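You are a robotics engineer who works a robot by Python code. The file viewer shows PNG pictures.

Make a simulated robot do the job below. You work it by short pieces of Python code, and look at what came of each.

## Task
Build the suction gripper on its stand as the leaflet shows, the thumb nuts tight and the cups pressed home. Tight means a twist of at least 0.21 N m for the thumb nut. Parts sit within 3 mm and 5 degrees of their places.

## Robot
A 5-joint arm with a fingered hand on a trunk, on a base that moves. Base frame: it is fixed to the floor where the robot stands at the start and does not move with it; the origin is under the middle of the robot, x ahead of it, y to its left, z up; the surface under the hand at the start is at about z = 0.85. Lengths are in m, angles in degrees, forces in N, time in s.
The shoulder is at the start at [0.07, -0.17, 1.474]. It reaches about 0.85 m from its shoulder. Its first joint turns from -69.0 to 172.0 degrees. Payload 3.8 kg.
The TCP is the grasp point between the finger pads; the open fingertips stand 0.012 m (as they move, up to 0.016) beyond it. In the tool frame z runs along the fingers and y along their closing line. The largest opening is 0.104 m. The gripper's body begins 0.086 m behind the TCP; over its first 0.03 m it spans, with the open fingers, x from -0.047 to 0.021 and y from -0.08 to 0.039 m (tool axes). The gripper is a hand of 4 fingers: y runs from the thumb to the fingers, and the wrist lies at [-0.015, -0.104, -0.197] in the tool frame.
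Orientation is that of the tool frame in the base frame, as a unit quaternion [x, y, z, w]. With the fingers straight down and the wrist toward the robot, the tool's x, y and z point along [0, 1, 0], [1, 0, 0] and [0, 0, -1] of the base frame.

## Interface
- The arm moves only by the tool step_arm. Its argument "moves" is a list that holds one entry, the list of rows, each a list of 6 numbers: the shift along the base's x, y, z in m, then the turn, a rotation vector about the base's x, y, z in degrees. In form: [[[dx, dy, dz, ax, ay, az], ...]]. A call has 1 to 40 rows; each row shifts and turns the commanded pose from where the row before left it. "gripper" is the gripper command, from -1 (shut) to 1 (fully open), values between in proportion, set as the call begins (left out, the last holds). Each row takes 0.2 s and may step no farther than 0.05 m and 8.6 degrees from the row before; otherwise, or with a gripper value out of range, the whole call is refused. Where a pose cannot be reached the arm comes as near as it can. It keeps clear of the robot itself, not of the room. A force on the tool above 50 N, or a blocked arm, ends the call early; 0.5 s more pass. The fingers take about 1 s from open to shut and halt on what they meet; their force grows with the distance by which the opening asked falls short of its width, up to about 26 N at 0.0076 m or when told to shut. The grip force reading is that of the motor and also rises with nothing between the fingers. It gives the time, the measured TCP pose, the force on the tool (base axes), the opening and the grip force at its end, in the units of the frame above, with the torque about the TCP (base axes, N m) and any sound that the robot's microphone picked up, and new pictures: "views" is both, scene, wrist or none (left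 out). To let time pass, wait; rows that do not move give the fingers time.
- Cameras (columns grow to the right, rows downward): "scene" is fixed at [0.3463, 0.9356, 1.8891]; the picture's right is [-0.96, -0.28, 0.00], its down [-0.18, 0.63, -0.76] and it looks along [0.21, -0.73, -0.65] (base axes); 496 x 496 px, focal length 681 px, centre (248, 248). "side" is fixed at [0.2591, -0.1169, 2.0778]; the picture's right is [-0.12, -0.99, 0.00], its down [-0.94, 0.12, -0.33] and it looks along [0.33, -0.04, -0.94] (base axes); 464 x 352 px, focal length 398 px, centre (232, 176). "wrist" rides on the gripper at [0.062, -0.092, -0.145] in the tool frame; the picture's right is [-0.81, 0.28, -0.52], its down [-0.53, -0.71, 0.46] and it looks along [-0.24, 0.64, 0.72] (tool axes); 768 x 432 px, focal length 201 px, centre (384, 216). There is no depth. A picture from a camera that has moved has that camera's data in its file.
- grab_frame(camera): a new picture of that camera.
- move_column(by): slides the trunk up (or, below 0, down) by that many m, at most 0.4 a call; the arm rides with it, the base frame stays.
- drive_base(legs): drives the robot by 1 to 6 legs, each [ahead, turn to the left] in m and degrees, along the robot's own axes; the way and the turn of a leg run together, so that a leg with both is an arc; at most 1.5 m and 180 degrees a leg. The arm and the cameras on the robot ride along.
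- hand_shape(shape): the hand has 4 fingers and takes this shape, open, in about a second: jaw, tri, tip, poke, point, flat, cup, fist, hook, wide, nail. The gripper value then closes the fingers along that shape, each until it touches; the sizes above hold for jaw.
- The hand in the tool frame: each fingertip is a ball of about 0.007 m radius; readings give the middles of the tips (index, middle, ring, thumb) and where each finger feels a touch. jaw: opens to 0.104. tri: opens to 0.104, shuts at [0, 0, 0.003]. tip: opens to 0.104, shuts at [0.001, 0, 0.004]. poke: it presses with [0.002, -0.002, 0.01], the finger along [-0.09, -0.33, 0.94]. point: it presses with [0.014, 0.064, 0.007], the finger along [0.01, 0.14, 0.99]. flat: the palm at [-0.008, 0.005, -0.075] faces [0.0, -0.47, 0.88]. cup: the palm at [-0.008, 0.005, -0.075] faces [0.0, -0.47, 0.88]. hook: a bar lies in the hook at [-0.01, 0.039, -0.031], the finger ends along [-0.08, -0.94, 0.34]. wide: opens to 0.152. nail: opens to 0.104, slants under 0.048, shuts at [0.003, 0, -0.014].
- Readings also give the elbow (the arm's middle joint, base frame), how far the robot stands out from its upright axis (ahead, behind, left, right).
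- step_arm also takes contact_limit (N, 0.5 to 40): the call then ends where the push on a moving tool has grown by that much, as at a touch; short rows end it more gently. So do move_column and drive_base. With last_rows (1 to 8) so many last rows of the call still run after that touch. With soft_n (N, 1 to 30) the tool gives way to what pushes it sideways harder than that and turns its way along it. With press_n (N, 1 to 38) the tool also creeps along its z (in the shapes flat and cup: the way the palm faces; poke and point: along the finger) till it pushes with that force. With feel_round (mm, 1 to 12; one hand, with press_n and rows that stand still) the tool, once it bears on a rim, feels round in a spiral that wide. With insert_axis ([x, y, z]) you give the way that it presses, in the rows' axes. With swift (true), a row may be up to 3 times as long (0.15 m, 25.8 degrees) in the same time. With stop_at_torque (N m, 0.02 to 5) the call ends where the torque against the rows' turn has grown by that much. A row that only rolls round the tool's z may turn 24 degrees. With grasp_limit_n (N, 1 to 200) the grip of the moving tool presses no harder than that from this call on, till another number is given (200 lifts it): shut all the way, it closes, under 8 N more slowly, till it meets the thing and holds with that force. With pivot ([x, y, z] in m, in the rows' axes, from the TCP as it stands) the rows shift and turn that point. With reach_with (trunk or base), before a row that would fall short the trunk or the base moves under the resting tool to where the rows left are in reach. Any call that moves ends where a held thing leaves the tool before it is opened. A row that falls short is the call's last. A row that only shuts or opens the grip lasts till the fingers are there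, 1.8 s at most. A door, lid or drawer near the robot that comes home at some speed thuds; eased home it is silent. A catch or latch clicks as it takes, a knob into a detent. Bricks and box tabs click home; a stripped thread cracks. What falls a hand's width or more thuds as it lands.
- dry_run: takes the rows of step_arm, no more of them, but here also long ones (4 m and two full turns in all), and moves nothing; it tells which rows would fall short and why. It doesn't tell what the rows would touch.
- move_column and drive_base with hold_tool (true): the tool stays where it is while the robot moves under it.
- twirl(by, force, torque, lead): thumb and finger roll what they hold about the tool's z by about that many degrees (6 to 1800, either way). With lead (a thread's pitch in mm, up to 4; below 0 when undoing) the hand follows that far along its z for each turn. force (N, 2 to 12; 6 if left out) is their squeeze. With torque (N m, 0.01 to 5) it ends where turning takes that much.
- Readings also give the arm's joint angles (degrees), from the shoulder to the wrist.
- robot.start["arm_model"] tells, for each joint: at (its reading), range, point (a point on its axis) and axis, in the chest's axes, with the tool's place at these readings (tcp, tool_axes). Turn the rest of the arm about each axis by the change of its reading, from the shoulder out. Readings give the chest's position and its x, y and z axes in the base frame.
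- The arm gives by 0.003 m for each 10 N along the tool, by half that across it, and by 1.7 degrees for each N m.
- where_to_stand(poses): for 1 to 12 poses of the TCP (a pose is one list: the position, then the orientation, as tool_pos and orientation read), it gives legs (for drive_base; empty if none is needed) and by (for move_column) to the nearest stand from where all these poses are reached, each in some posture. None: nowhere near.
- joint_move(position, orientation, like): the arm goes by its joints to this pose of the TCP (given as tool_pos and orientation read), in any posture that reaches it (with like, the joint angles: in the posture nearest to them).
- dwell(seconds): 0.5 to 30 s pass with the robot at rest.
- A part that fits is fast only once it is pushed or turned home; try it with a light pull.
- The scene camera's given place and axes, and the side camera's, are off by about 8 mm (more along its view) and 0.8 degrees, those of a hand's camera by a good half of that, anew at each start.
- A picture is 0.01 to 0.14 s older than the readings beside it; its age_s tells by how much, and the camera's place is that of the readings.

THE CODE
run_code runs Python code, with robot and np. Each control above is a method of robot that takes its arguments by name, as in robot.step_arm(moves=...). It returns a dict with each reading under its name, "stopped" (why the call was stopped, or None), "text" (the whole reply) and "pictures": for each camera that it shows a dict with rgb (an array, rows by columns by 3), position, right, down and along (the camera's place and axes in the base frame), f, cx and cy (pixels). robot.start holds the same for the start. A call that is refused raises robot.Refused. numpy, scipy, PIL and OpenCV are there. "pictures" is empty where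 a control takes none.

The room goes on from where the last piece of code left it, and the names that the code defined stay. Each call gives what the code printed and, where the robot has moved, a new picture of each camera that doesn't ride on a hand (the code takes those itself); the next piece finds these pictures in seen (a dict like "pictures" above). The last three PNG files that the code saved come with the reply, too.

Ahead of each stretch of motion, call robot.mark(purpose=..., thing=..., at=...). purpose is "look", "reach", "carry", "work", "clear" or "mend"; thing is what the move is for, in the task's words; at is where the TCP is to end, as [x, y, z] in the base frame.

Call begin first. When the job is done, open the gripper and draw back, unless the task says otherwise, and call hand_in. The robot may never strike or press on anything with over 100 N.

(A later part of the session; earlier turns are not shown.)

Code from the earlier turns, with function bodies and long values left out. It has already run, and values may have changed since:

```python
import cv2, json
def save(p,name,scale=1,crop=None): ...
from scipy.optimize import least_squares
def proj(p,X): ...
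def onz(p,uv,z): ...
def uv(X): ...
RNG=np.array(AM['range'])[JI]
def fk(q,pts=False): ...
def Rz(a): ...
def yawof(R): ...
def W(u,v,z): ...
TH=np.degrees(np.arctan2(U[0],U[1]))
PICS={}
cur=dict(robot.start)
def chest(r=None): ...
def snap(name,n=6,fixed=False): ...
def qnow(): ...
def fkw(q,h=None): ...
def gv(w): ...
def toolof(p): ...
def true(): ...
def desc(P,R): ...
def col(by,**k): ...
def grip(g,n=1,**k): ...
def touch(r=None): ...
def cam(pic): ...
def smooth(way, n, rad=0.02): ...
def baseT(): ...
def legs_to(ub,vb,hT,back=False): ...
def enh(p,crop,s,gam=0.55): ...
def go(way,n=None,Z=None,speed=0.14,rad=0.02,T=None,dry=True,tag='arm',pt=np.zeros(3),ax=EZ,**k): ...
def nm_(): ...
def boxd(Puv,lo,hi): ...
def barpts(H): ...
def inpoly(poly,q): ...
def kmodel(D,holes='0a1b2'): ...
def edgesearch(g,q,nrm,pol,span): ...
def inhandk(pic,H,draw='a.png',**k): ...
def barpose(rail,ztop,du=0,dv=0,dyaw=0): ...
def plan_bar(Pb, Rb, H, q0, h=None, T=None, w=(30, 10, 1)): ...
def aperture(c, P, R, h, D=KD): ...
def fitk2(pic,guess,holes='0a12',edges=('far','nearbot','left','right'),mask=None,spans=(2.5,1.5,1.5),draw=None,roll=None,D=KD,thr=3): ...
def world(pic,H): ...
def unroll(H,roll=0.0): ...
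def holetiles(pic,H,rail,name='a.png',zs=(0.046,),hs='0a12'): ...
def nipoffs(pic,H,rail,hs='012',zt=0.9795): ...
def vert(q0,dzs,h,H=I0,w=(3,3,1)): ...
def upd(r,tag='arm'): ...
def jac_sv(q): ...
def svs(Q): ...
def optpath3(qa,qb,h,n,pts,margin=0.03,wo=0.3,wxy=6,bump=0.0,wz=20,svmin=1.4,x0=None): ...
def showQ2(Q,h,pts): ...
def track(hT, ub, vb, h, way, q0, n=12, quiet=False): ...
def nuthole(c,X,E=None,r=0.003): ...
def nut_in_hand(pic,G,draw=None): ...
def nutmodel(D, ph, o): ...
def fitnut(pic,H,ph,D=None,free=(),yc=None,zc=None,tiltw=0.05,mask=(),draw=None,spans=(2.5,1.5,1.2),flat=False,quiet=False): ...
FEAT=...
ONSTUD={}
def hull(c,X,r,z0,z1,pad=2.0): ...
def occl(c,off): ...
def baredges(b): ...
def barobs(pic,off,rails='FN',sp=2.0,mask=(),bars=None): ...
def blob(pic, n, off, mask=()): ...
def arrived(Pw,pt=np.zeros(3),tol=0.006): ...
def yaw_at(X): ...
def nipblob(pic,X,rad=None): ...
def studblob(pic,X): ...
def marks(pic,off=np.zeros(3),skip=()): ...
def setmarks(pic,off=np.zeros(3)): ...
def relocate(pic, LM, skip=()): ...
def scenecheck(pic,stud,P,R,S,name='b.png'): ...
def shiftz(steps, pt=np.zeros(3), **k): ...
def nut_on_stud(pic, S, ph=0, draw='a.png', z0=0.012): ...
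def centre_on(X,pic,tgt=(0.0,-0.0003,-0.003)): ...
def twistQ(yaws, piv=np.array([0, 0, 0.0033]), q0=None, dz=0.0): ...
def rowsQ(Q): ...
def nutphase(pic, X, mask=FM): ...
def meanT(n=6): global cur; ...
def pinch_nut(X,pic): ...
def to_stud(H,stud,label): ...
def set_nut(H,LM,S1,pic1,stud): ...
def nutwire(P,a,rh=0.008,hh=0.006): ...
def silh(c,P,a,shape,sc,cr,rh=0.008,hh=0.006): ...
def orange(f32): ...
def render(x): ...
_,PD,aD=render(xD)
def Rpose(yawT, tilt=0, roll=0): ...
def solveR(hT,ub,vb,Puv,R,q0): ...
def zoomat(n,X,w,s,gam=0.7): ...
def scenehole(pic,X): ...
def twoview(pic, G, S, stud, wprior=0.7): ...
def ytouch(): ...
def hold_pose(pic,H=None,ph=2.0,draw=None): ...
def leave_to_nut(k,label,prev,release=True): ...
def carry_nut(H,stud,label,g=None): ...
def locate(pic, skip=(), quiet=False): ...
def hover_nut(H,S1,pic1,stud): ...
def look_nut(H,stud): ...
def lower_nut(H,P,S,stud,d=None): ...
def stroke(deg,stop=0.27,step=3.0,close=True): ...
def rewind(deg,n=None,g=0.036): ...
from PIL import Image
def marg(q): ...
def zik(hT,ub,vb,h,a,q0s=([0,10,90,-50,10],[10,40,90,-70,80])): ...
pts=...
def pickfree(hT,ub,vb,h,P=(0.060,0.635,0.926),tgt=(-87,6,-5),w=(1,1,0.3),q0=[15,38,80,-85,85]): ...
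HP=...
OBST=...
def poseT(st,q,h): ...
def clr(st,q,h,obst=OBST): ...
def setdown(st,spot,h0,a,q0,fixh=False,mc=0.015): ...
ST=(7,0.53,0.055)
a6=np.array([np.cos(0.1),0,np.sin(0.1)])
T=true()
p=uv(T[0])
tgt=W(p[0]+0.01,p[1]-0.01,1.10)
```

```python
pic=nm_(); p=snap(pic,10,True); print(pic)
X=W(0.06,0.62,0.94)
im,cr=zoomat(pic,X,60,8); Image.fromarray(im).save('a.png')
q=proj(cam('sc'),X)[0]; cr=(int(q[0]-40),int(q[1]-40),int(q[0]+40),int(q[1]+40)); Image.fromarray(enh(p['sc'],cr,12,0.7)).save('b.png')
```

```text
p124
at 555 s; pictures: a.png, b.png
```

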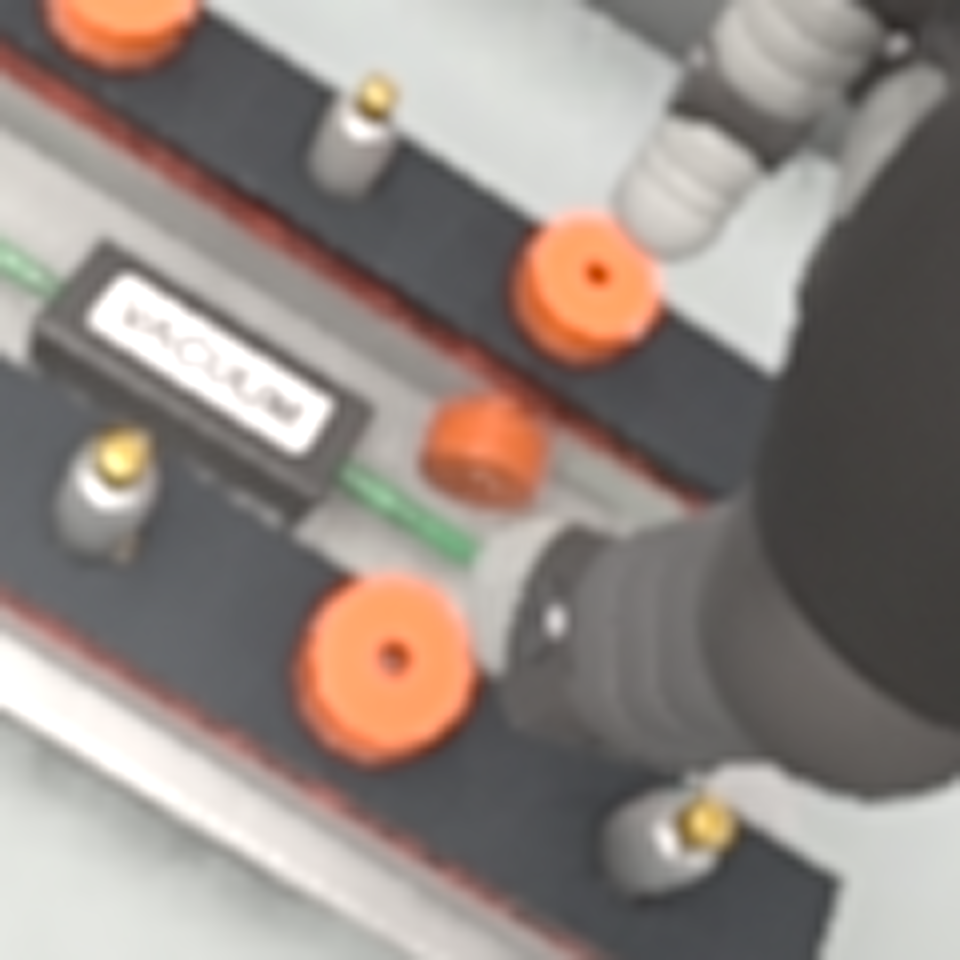

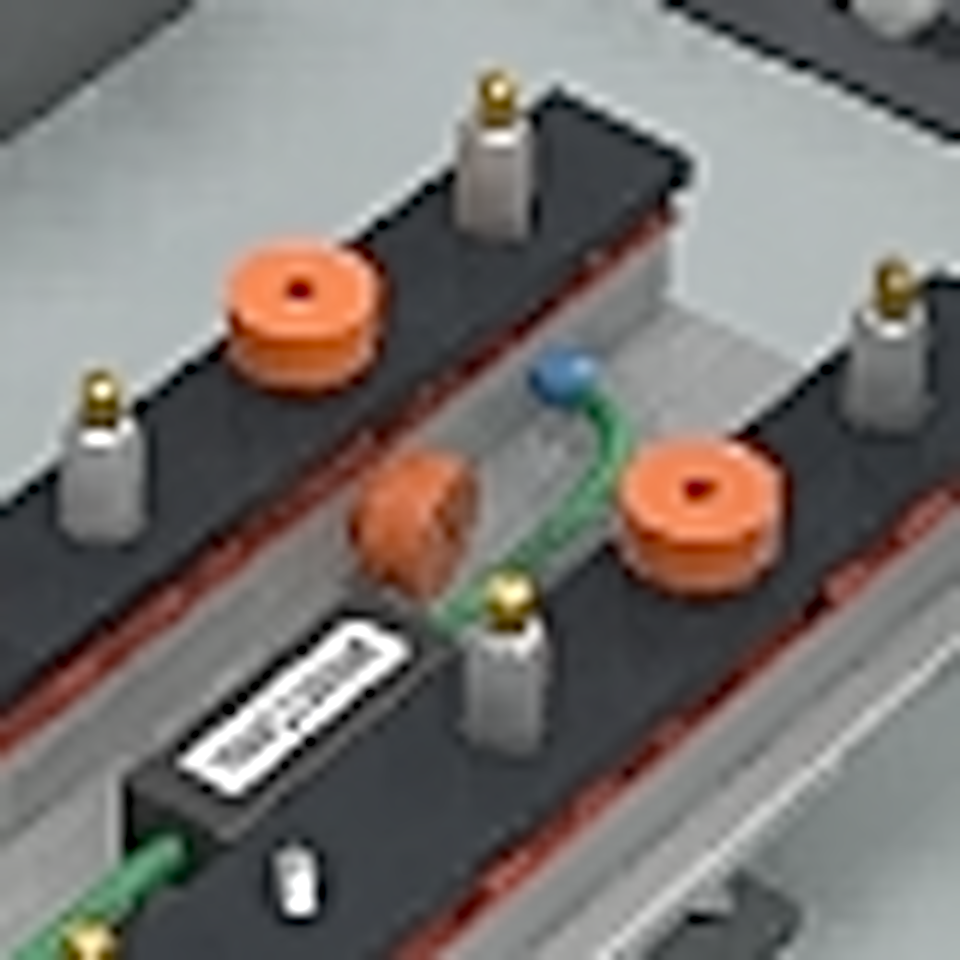

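```python
L=locate(pic); print(uv(PD),uv(aD))
def overlay(c,im,cr,s,wires,col=(0,255,255)):
    im=np.ascontiguousarray(im)
    for w in wires:
        q=((proj(c,np.array(w))-np.array(cr[:2])+0.5)*s-0.5); cv2.polylines(im,[(q*16).astype(np.int32)],False,col,1,cv2.LINE_AA,4)
    return im
boxw=[[W(0.086,0.604,0.9285),W(0.086,0.629,0.9285),W(0.154,0.629,0.9285),W(0.154,0.604,0.9285),W(0.086,0.604,0.9285)],[W(-0.02,0.6446,0.9485),W(0.2,0.6446,0.9485)]]
ws=nutwire(PD,aD,0.007,0.005)+boxw
im,cr=zoomat(pic,X,45,11); Image.fromarray(overlay(cam(pic),im,cr,11,[[L(x) for x in w] for w in ws])).save('a.png')
q=proj(cam('sc'),X)[0]; cr=(int(q[0]-30),int(q[1]-30),int(q[0]+30),int(q[1]+30)); Image.fromarray(overlay(cam('sc'),enh(p['sc'],cr,16,0.7),cr,16,ws)).save('b.png')
```

```text
locate {'Fa': [0.12, 0.05], 'Na': [-0.11, -0.06]} off [-0.38 -0.79 -0.24] yaw 0.02
[0.0595 0.63   0.923 ] [0.1801 0.9836 0.0062]
at 555 s; pictures: a.png, b.png
```

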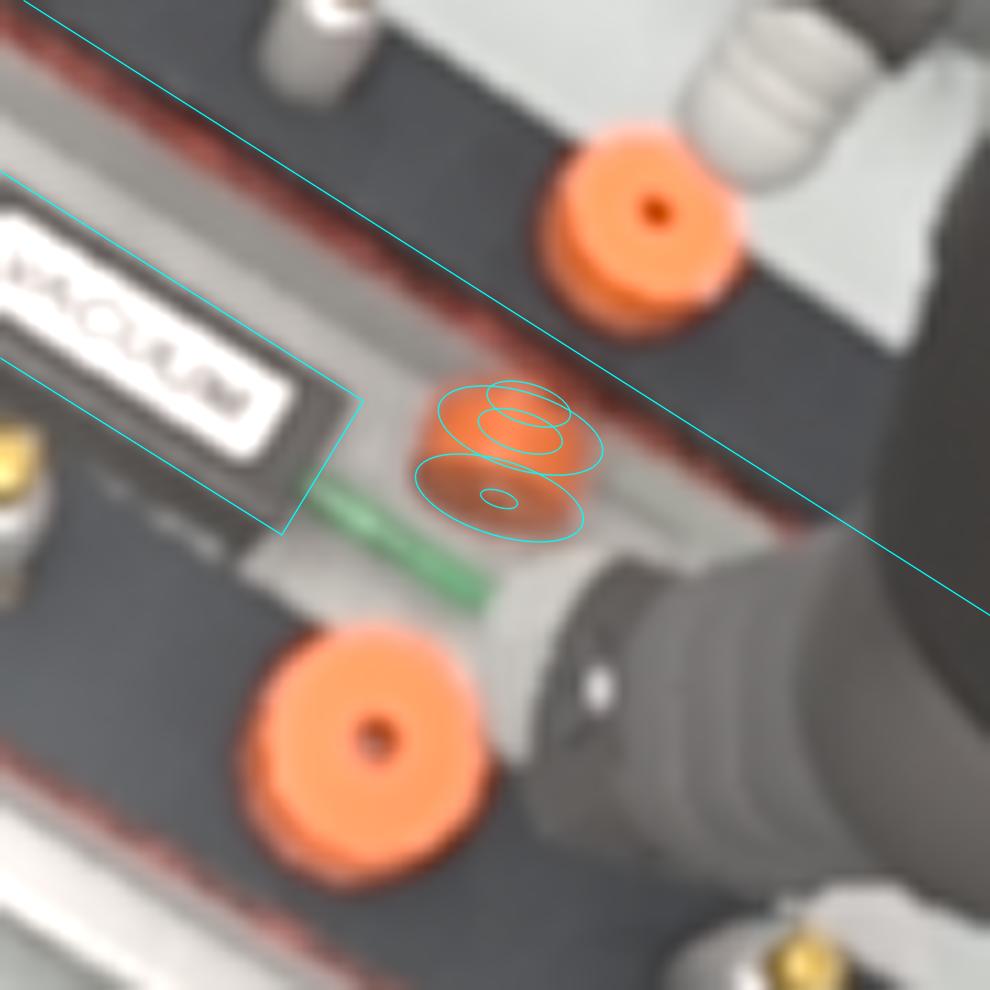

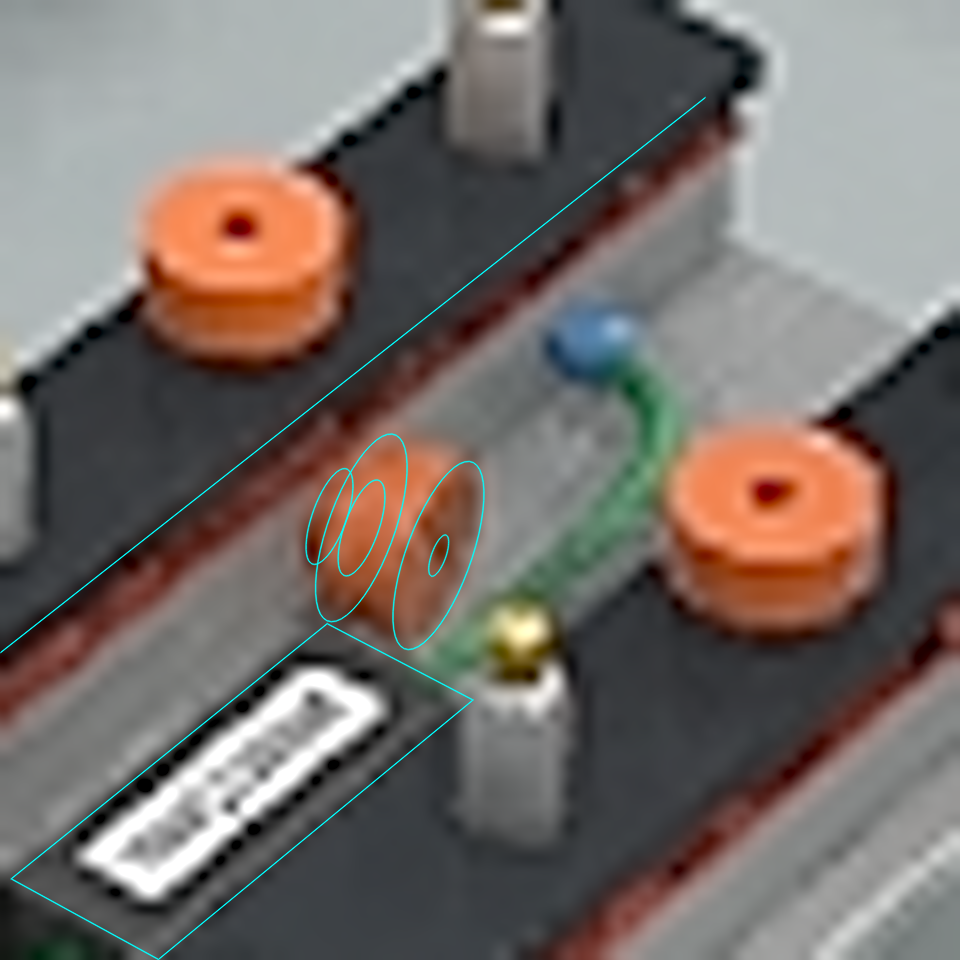

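```python
robot.mark(purpose='mend',thing='thumb nut',at=list(map(float,W(0.06,0.635,0.93))))
r=upd(robot.drive_base(legs=legs_to(0.53,0.055,7)),'drive'); print(baseT())
```

```text
drive t=564.8 uvz [0.4417 0.5215 1.0989] yawT -4.86 tilt 8.89 0.15 F [-0.5, 0.5, -0.5] w 0.0362 ff 0.0 q [ -0.5   0.6 128.6 -89.9  15.5] chest 1.4791 
(array([0.5327, 0.0591]), np.float64(7.713681731038337))
at 565 s; pictures: scene, side
```

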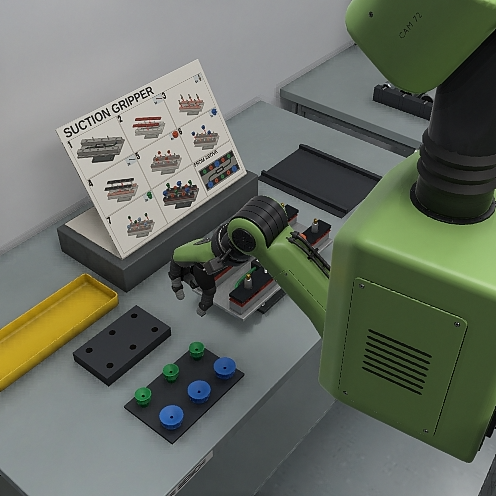

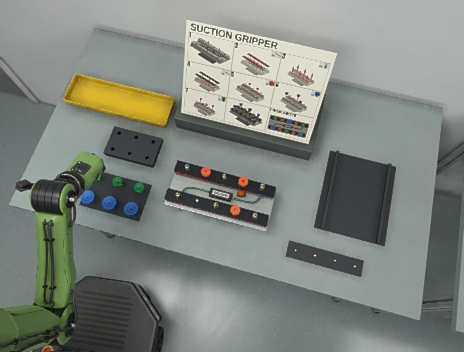

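```python
pic=nm_(); p=snap(pic,12,True); print(pic); PCUP=pic
save(p,'c.png',1.5)
X=W(0.45,0.547,0.875); q=proj(cam(pic),X)[0]; print(q)
im,cr=zoomat(pic,X,110,4.5); Image.fromarray(im).save('a.png')
q=proj(cam('sc'),X)[0]; cr=(int(q[0]-65),int(q[1]-55),int(q[0]+65),int(q[1]+55)); Image.fromarray(enh(p['sc'],cr,8,0.7)).save('b.png')
c=uv(chest()[0]); ST=(baseT()[1],c[0],c[1]); print(ST)
for h in (1.36,1.39,1.42,1.45):
    q,a,e=pickfree(*ST,h,P=(0.0595,0.6345,0.930),tgt=(-88,8,-10))
    o={k:zik(*ST,h,p_) for k,p_ in pts.items()}
    bad=[k for k in o if o[k][3]>0.5]; sv={k:svs(o[k][0][None])[0] for k in o}
    print(h,'pick',q.round(0),a.round(0),'e %.1f sv %.1f'%(e,svs(q[None])[0]),'| bad',len(bad),'minmarg %.0f'%min(o[k][2] for k in o if k not in bad),'minsv %.1f'%min(sv[k] for k in o if k not in bad),'yaws',[int(o[k][1]) for k in ('b0','Na','N2','F2')])
```

```text
p125
[335.7462 290.6915]
(np.float64(7.713681731038337), np.float64(0.530730922118721), np.float64(0.05599730624782021))
1.36 pick [ 23.  37.  70. -86.  86.] [-88.   8.  -3.] e 0.0 sv 2.0 | bad 0 minmarg 4 minsv 1.7 yaws [23, -58, -114, -75]
1.39 pick [ 23.  35.  64. -81.  87.] [-88.   8.  -4.] e 0.0 sv 1.8 | bad 0 minmarg 9 minsv 1.6 yaws [22, -54, -111, -73]
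1.42 pick [ 24.  34.  58. -75.  87.] [-88.   8.  -6.] e 0.0 sv 1.6 | bad 0 minmarg 10 minsv 1.5 yaws [21, -49, -106, -71]
1.45 pick [ 26.  32.  49. -68.  86.] [-88.   8.  -7.] e 0.0 sv 1.4 | bad 0 minmarg 11 minsv 1.3 yaws [20, -45, -99, -67]
at 565 s; pictures: c.png, a.png, b.png
```

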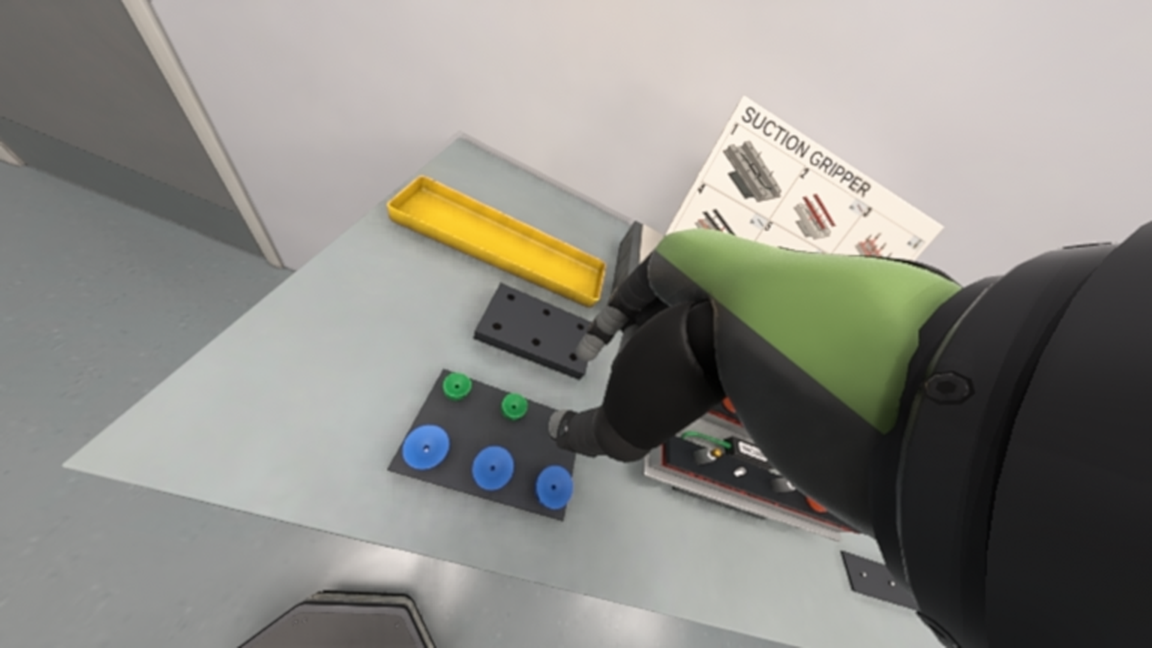

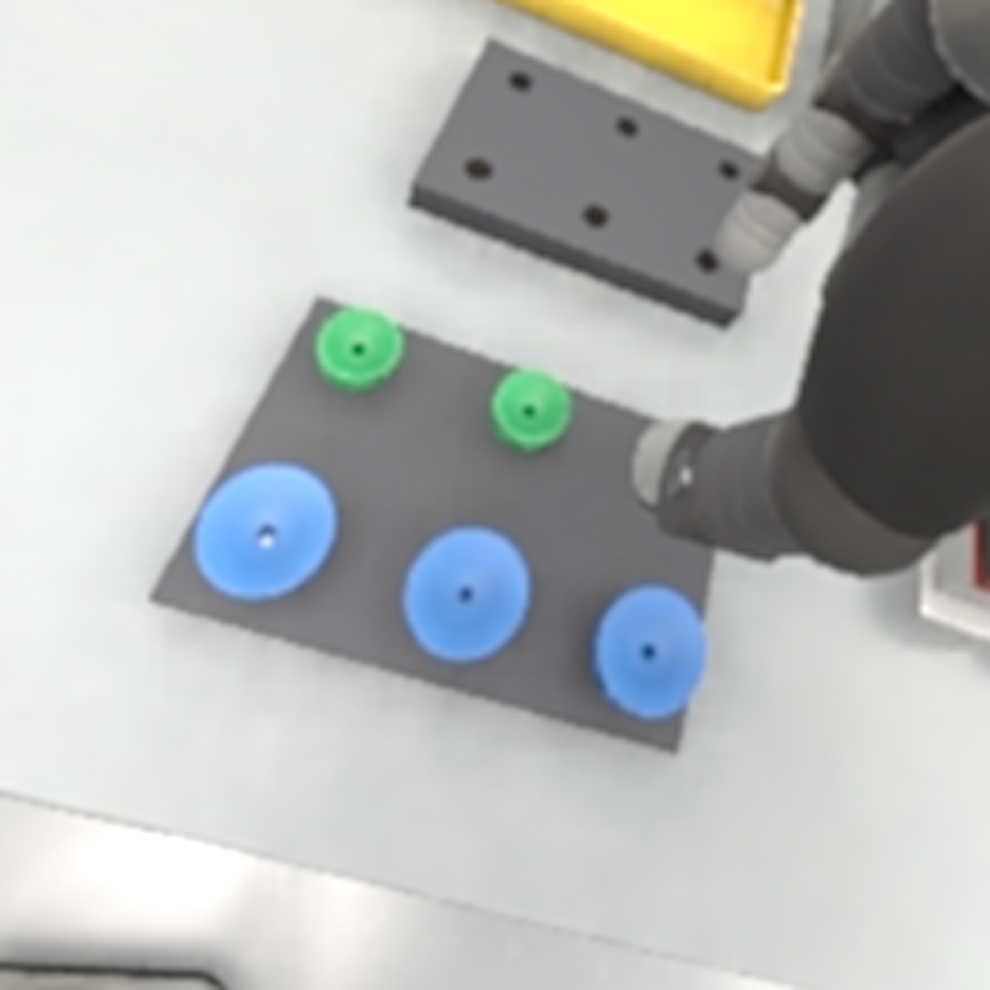

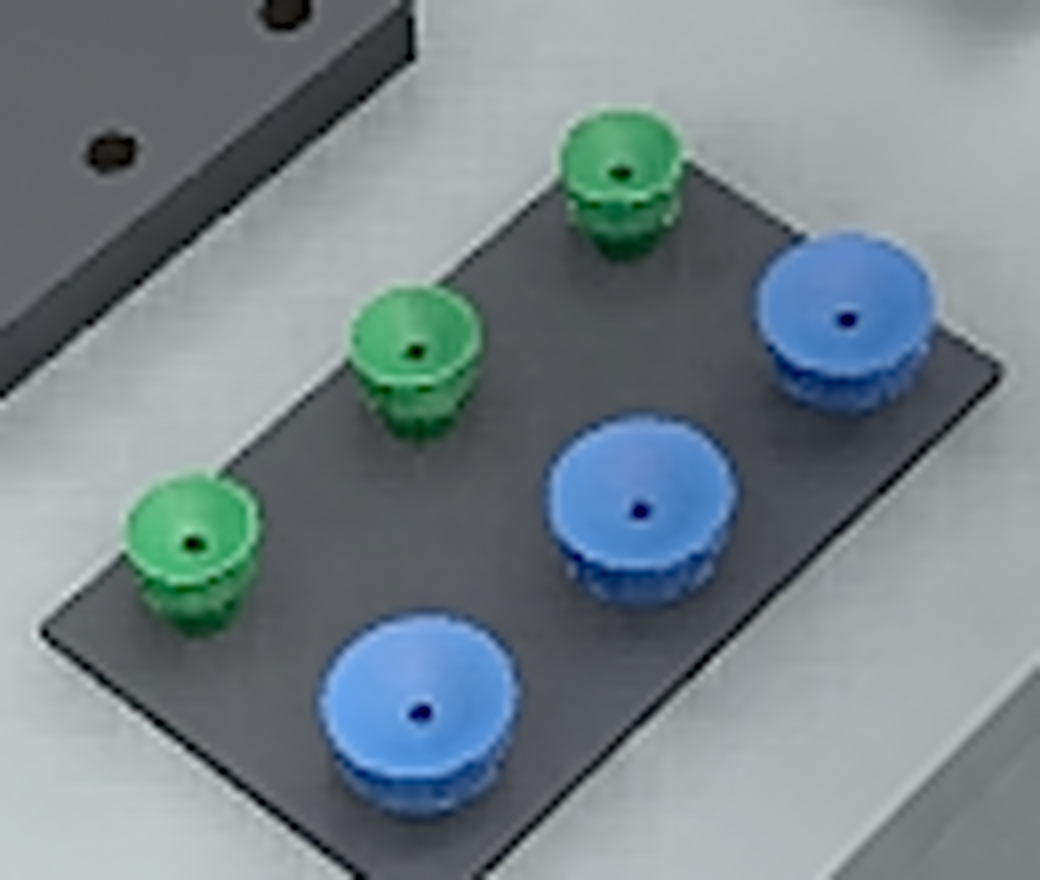

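```python
col(1.42-chest()[0][2])
PB=np.array([0.0,-0.0015,0.0035])
def angs(R): return np.array([yawof(R)+TH,np.degrees(np.arcsin(R[2,0])),np.degrees(np.arcsin(R[2,1]))])
def iko(Pw,tgt,q0,w=(1,1,0.3),pt=PB):
    def f(q):
        P,R=fkw(q); return np.r_[(P+R@pt-Pw)*1e4,(angs(R)-tgt)*w]
    return least_squares(f,np.clip(q0,RNG[:,0]+3.1,RNG[:,1]-3.1),bounds=(RNG[:,0]+3,RNG[:,1]-3)).x
q=np.array([24,34,58,-75,87.])
for z in (0.930,0.95,0.975,1.0,1.03):
    q=iko(W(0.0595,0.6345-(z-0.93)*0.14,z),(-87,8,-8),q); print(q.round(1),desc(*fkw(q)),svs(q[None]))
    if z==0.975: qh=q
    if z==1.03: qa=q
print(desc(*true()),desc(*fkw(qnow())))
q0=qnow(); Q=q0+(qa-q0)*np.linspace(0,1,9)[:,None]
for q in Q: print(q.round(0),desc(*fkw(q)),svs(q[None]))
```

```text
col t=566.1 uvz [0.4404 0.5226 1.0405] yawT -4.76 tilt 8.89 0.16 F [0.4, -0.2, 0.0] w 0.0362 ff 0.0 q [ -0.5   0.7 128.6 -89.9  15.5] chest 1.4215 
[ 23.5  34.   58.8 -74.7  85.8] uvz [0.0577 0.6341 0.9333] yawT -87.08 tilt 7.91 -5.00 [1.6569]
[ 22.   35.1  64.4 -78.9  86.2] uvz [0.0578 0.6313 0.9534] yawT -87.12 tilt 7.87 -3.70 [1.8129]
[ 20.7  36.5  70.5 -83.8  86.4] uvz [0.0579 0.6278 0.9784] yawT -87.18 tilt 7.82 -2.14 [1.9714]
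[ 19.9  37.9  75.7 -88.3  86.4] uvz [0.0579 0.6243 1.0035] yawT -87.23 tilt 7.76 -0.63 [2.0983]
[ 19.5  39.6  81.3 -93.4  86.1] uvz [0.058  0.6201 1.0335] yawT -87.31 tilt 7.68 1.12 [2.2179]
uvz [0.443  0.521  1.0403] yawT -4.92 tilt 8.88 0.34 uvz [0.442  0.524  1.0414] yawT -4.79 tilt 8.82 0.32
[ -0.   1. 129. -90.  16.] uvz [0.442  0.524  1.0414] yawT -4.79 tilt 8.82 0.32 [2.5399]
[  2.   6. 123. -90.  24.] uvz [0.4129 0.5416 1.0229] yawT -12.32 tilt 8.21 -3.08 [2.7005]
[  5.  10. 117. -91.  33.] uvz [0.3774 0.5593 1.0082] yawT -20.94 tilt 7.03 -5.51 [2.8275]
[  7.  15. 111. -91.  42.] uvz [0.3357 0.5764 0.9981] yawT -30.53 tilt 5.59 -6.80 [2.8954]
[ 10.  20. 105. -92.  51.] uvz [0.2883 0.5922 0.9932] yawT -40.92 tilt 4.29 -6.89 [2.8373]
[ 12.  25.  99. -92.  60.] uvz [0.236  0.6056 0.9941] yawT -51.89 tilt 3.53 -5.86 [2.6879]
[ 15.  30.  93. -92.  68.] uvz [0.1794 0.6155 1.0011] yawT -63.32 tilt 3.68 -3.93 [2.5198]
[ 17.  35.  87. -93.  77.] uvz [0.1197 0.6207 1.0142] yawT -75.12 tilt 5.02 -1.46 [2.3586]
[ 20.  40.  81. -93.  86.] uvz [0.058  0.6201 1.0335] yawT -87.31 tilt 7.68 1.12 [2.2179]
at 566 s; pictures: scene, side
```

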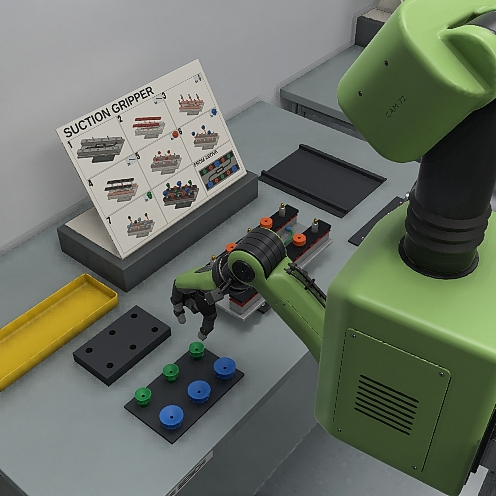

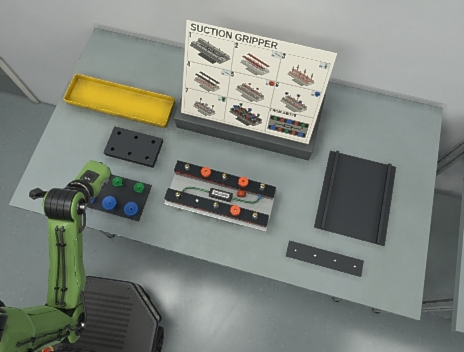

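```python
def opath(way,tgt,n,rad=0.02,frac=1.0,T=None,pt=PB,w=(1,1,0.3)):
    Tp,TR=true() if T is None else T; q=qnow(); Mp,Mr=fkw(q); T0_=Tp+TR@pt; M0=Mp+Mr@pt
    P,s=smooth([T0_]+[np.array(x) for x in way],n,rad); a0=angs(Mr); a1=np.array(tgt,float)+(a0-angs(TR)); Q=[]
    for Pi,si in zip(P,s):
        q=iko(Pi+M0-T0_,a0+(a1-a0)*min(1,si/frac),q,w,pt); Q.append(q)
    return np.array(Q)
def runrows(Q,**k):
    rows=rowsQ(Q); a=np.array(rows); assert np.linalg.norm(a[:,:3],axis=1).max()<0.0495 and np.linalg.norm(a[:,3:],axis=1).max()<8.5,(np.linalg.norm(a[:,:3],axis=1).max(),np.linalg.norm(a[:,3:],axis=1).max())
    t=robot.dry_run(moves=[rows])['text']
    if not t.startswith('every row'): print('DRY:',t); raise RuntimeError('not in reach')
    return upd(robot.step_arm(moves=[rows],**k),'arm')
hov=W(0.0595,0.628,0.975)
Q=opath([W(0.075,0.618,1.03),hov],(-87,8,-3),18,rad=0.03,frac=0.9)
for q in Q[::2]: print(q.round(0),desc(*fkw(q)),svs(q[None]))
robot.mark(purpose='mend',thing='thumb nut',at=list(map(float,W(0.0595,0.6345,0.933))))
runrows(Q,gripper=gv(0.032)); arrived(hov,PB,0.008)
pic=nm_(); p=snap(pic,10,True); print(pic,desc(*toolof(p)),cur['fingertips'])
save(p,'c.png',1.5)
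```

```text
[ -0.   3. 128. -90.  19.] uvz [0.4285 0.5275 1.0411] yawT -7.75 tilt 8.76 0.29 [2.5368]
[ -0.   9. 127. -90.  29.] uvz [0.3917 0.5372 1.0404] yawT -15.83 tilt 8.62 0.31 [2.516]
[  1.  17. 125. -91.  42.] uvz [0.3447 0.5495 1.0396] yawT -26.15 tilt 8.47 0.48 [2.4824]
[  2.  24. 121. -92.  54.] uvz [0.2908 0.5636 1.0386] yawT -37.97 tilt 8.32 0.86 [2.4663]
[  4.  30. 115. -93.  66.] uvz [0.2336 0.5785 1.0375] yawT -50.54 tilt 8.17 1.39 [2.4931]
[  7.  34. 106. -94.  75.] uvz [0.1765 0.5934 1.0365] yawT -63.09 tilt 8.03 1.78 [2.5277]
[ 12.  37.  96. -95.  81.] uvz [0.1228 0.6075 1.0353] yawT -74.88 tilt 7.91 1.63 [2.4668]
[ 18.  38.  83. -93.  86.] uvz [0.0779 0.6203 1.0241] yawT -85.11 tilt 7.85 0.06 [2.2638]
[ 21.  37.  73. -86.  86.] uvz [0.0605 0.6282 0.9926] yawT -86.92 tilt 7.89 -1.54 [2.043]
arm t=570.2 uvz [0.0554 0.6301 0.9754] yawT -87.12 tilt 7.86 -2.32 F [-0.5, -1.3, -0.2] w 0.0318 ff 0.1 q [ 21.4  36.4  69.4 -83.2  86.1] chest 1.4215 
p126 uvz [0.0564 0.6285 0.9762] yawT -87.22 tilt 7.91 -2.30 [[0.0005, 0.0228, 0.0038], [-0.0096, -0.0049, -0.0476], [-0.0251, -0.0068, -0.0551], [-0.0011, -0.0224, 0.003]]
at 570 s; pictures: scene, side, c.png
```

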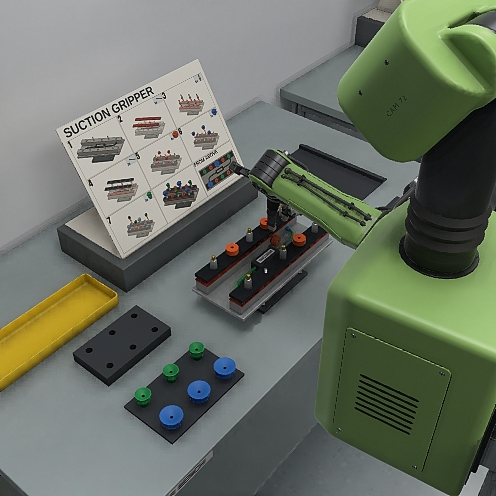

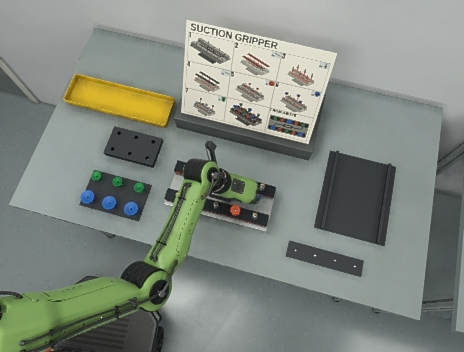

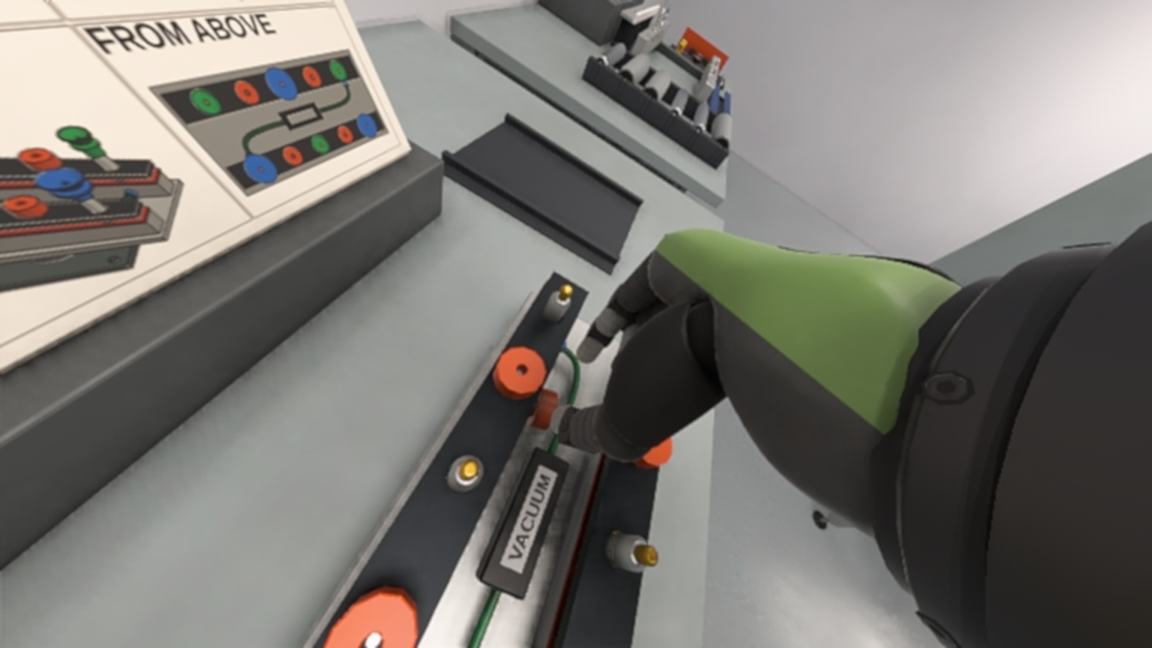

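```python
im,cr=zoomat(pic,W(0.06,0.636,0.93),45,11); Image.fromarray(overlay(cam(pic),im,cr,11,ws)).save('a.png')
```

```text
at 570 s; pictures: a.png
```

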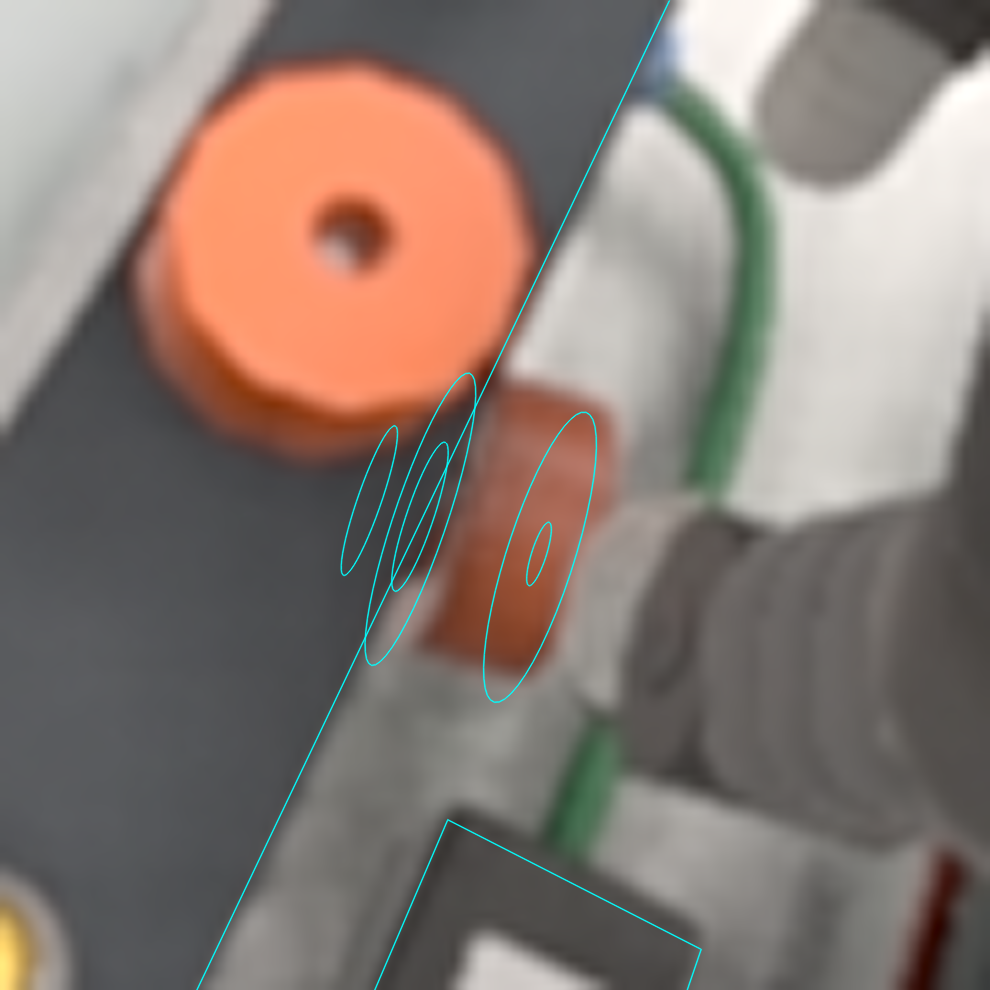

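```python
ims=[zoomat(pic,W(*FEAT[n]),20,12)[0] for n in ('F1','F2','N1','Fa')]; Image.fromarray(np.vstack([np.hstack(ims[:2]),np.hstack(ims[2:])])).save('a.png')
c=cam(pic)
for n in ('Fb','Fa'):
    X=W(*FEAT[n]); X[2]=ONSTUD[n]
    for _ in range(2): X,rr,e=nuthole(c,X)
    print(n,(uv(X)-FEAT[n]).round(4)*1000,rr,e)
for n in ('F1','F2','N1'):
    X=W(*FEAT[n]); q=nipblob(pic,X-[0,0,0.003]); print(n,q,None if q is None else (uv(onz(c,q,0.9775))-FEAT[n])*1000)
print(ONSTUD)
```

```text
Fb [-1.9 -1.   8.3] 0.002935779788969471 0.08053751293836722
Fa [-0.3  0.   8.2] 0.0014365509752413785 0.39730509872308895
F1 [312.5739 313.1864] [-1.9437 -1.0409 -3.    ]
F2 [377.4808 194.3086] [-3.2293 -1.6709 -3.    ]
N1 [431.48  370.242] [-2.2934 -0.7671 -3.    ]
{'Fa': 0.9665, 'Fb': 0.9666, 'Nb': 0.9664}
at 570 s; pictures: a.png
```

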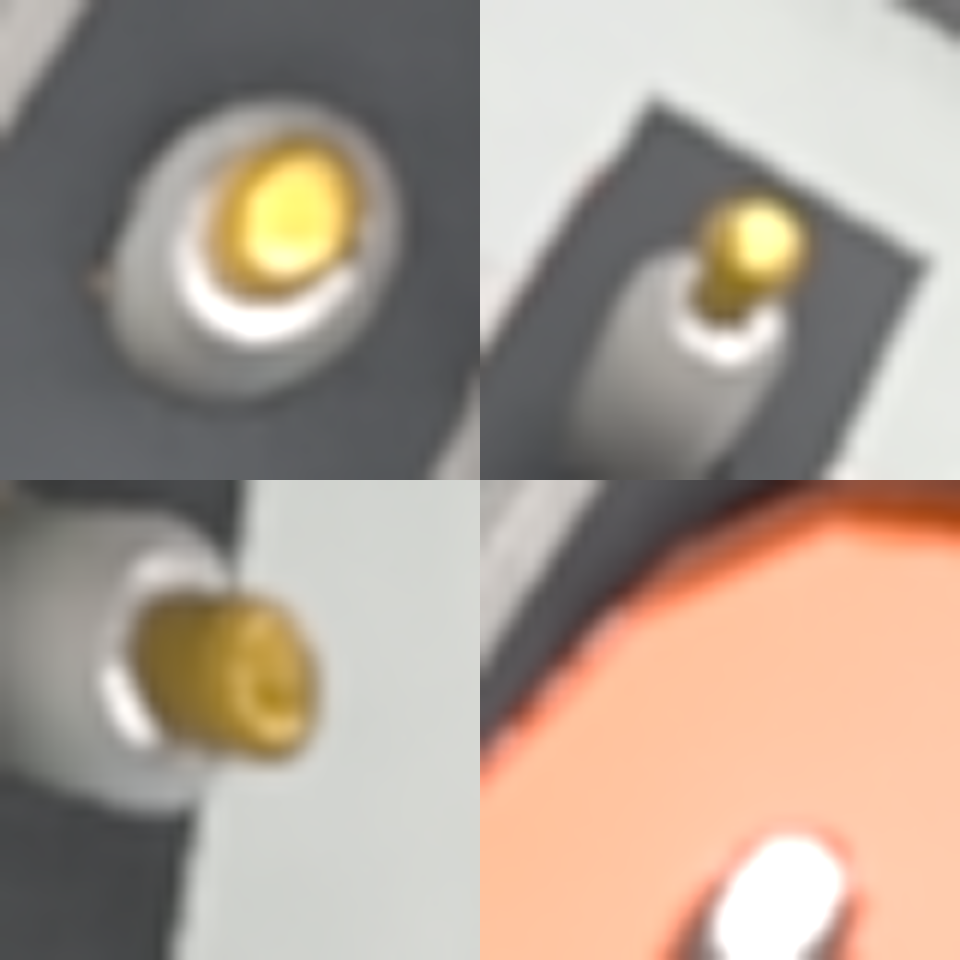

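```python
off=W(-0.0019,-0.001,0)
im0,cr=zoomat(pic,W(0.06,0.636,0.93),45,11)
best=None
for du,dv,ya,th in [(-0.0025,-0.002,10,0.0105)]:
    P=PD+W(du,dv,0); a=W(np.sin(np.radians(ya)),np.cos(np.radians(ya)),0); w_=nutwire(P,a,0.007,0.006); w_[2]=w_[1]+a*th
    im=overlay(c,im0.copy(),cr,11,w_[:3]+[[x+off for x in w] for w in boxw])
    ctr=P+a*0.0052; print(uv(ctr))
    # fingertip balls where they should land
    Rp=Rpose(-86,8,-5); C0=ctr+[0,0,0.0065]
    for sgn in (1,-1):
        B=C0+Rp[:,1]*0.0226*sgn; q=proj(c,B)[0]; r=0.007*c['f']/((B-c['position'])@c['along']); cv2.circle(im,tuple(((q-cr[:2])*11).astype(int)),int(r*11),(255,255,0),1,cv2.LINE_AA); print(uv(B))
Image.fromarray(im).save('a.png')
```

```text
[0.0579 0.6331 0.923 ]
[0.0355 0.6349 0.9276]
[0.0804 0.6313 0.9315]
at 570 s; pictures: a.png
```

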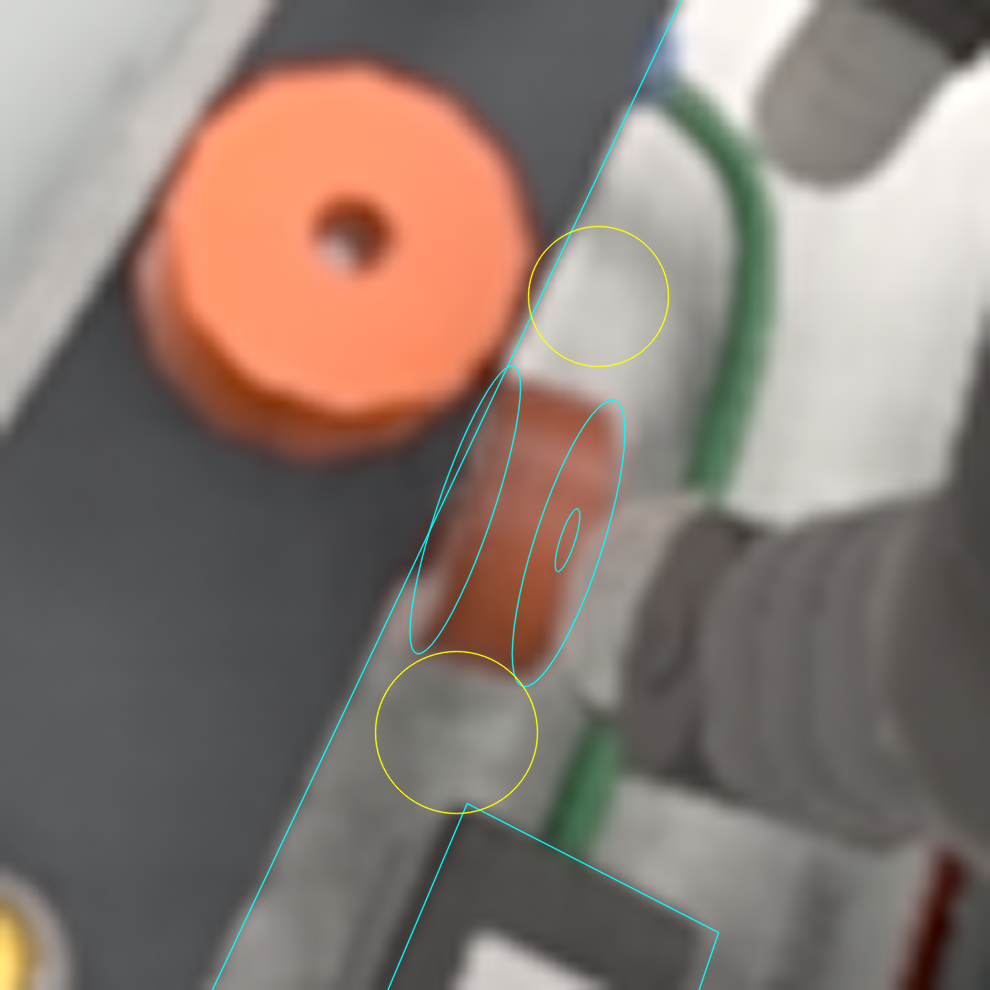

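```python
C0=W(0.0571,0.6328,0.929); T=toolof(PICS[pic])
Q=opath([C0+W(0,-0.002,0.016),C0],(-88,8,-6),7,rad=0.006,frac=0.7,T=T)
for q in Q: print(q.round(0),desc(*fkw(q)))
r=runrows(Q,contact_limit=4); touch(); print(r['stopped'])
pic=nm_(); p=snap(pic,10,True); T=toolof(p); print(pic,uv(T[0]+T[1]@PB),angs(T[1]))
im,cr=zoomat(pic,W(0.06,0.636,0.93),45,11); Image.fromarray(im).save('a.png')
q=proj(cam('sc'),C0)[0]; cr=(int(q[0]-30),int(q[1]-36),int(q[0]+30),int(q[1]+24)); Image.fromarray(enh(p['sc'],cr,16,0.7)).save('b.png')
```

```text
[ 22.  36.  68. -82.  86.] uvz [0.0563 0.6309 0.9736] yawT -87.29 tilt 7.90 -2.60
[ 22.  36.  67. -81.  86.] uvz [0.0561 0.6314 0.9674] yawT -87.46 tilt 7.91 -3.00
[ 22.  35.  65. -80.  86.] uvz [0.0558 0.6319 0.9599] yawT -87.66 tilt 7.92 -3.47
[ 23.  35.  63. -79.  87.] uvz [0.0555 0.6324 0.9521] yawT -87.87 tilt 7.93 -3.98
[ 23.  35.  61. -77.  86.] uvz [0.0553 0.6332 0.9447] yawT -88.00 tilt 7.94 -4.47
[ 24.  34.  59. -76.  86.] uvz [0.0553 0.634  0.9385] yawT -87.99 tilt 7.95 -4.87
[ 24.  34.  58. -75.  86.] uvz [0.0553 0.6345 0.9341] yawT -87.98 tilt 7.96 -5.16
arm t=572.5 uvz [0.0546 0.6339 0.9328] yawT -87.64 tilt 8.04 -5.08 F [-0.2, -0.1, -0.1] w 0.0318 ff 0.0 q [ 23.9  34.1  58.2 -74.6  86.3] chest 1.4215 
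   touch None {}
None
p127 [0.0572 0.6341 0.9282] [-87.886    8.1114  -5.0923]
at 572 s; pictures: scene, side, a.png, b.png
```

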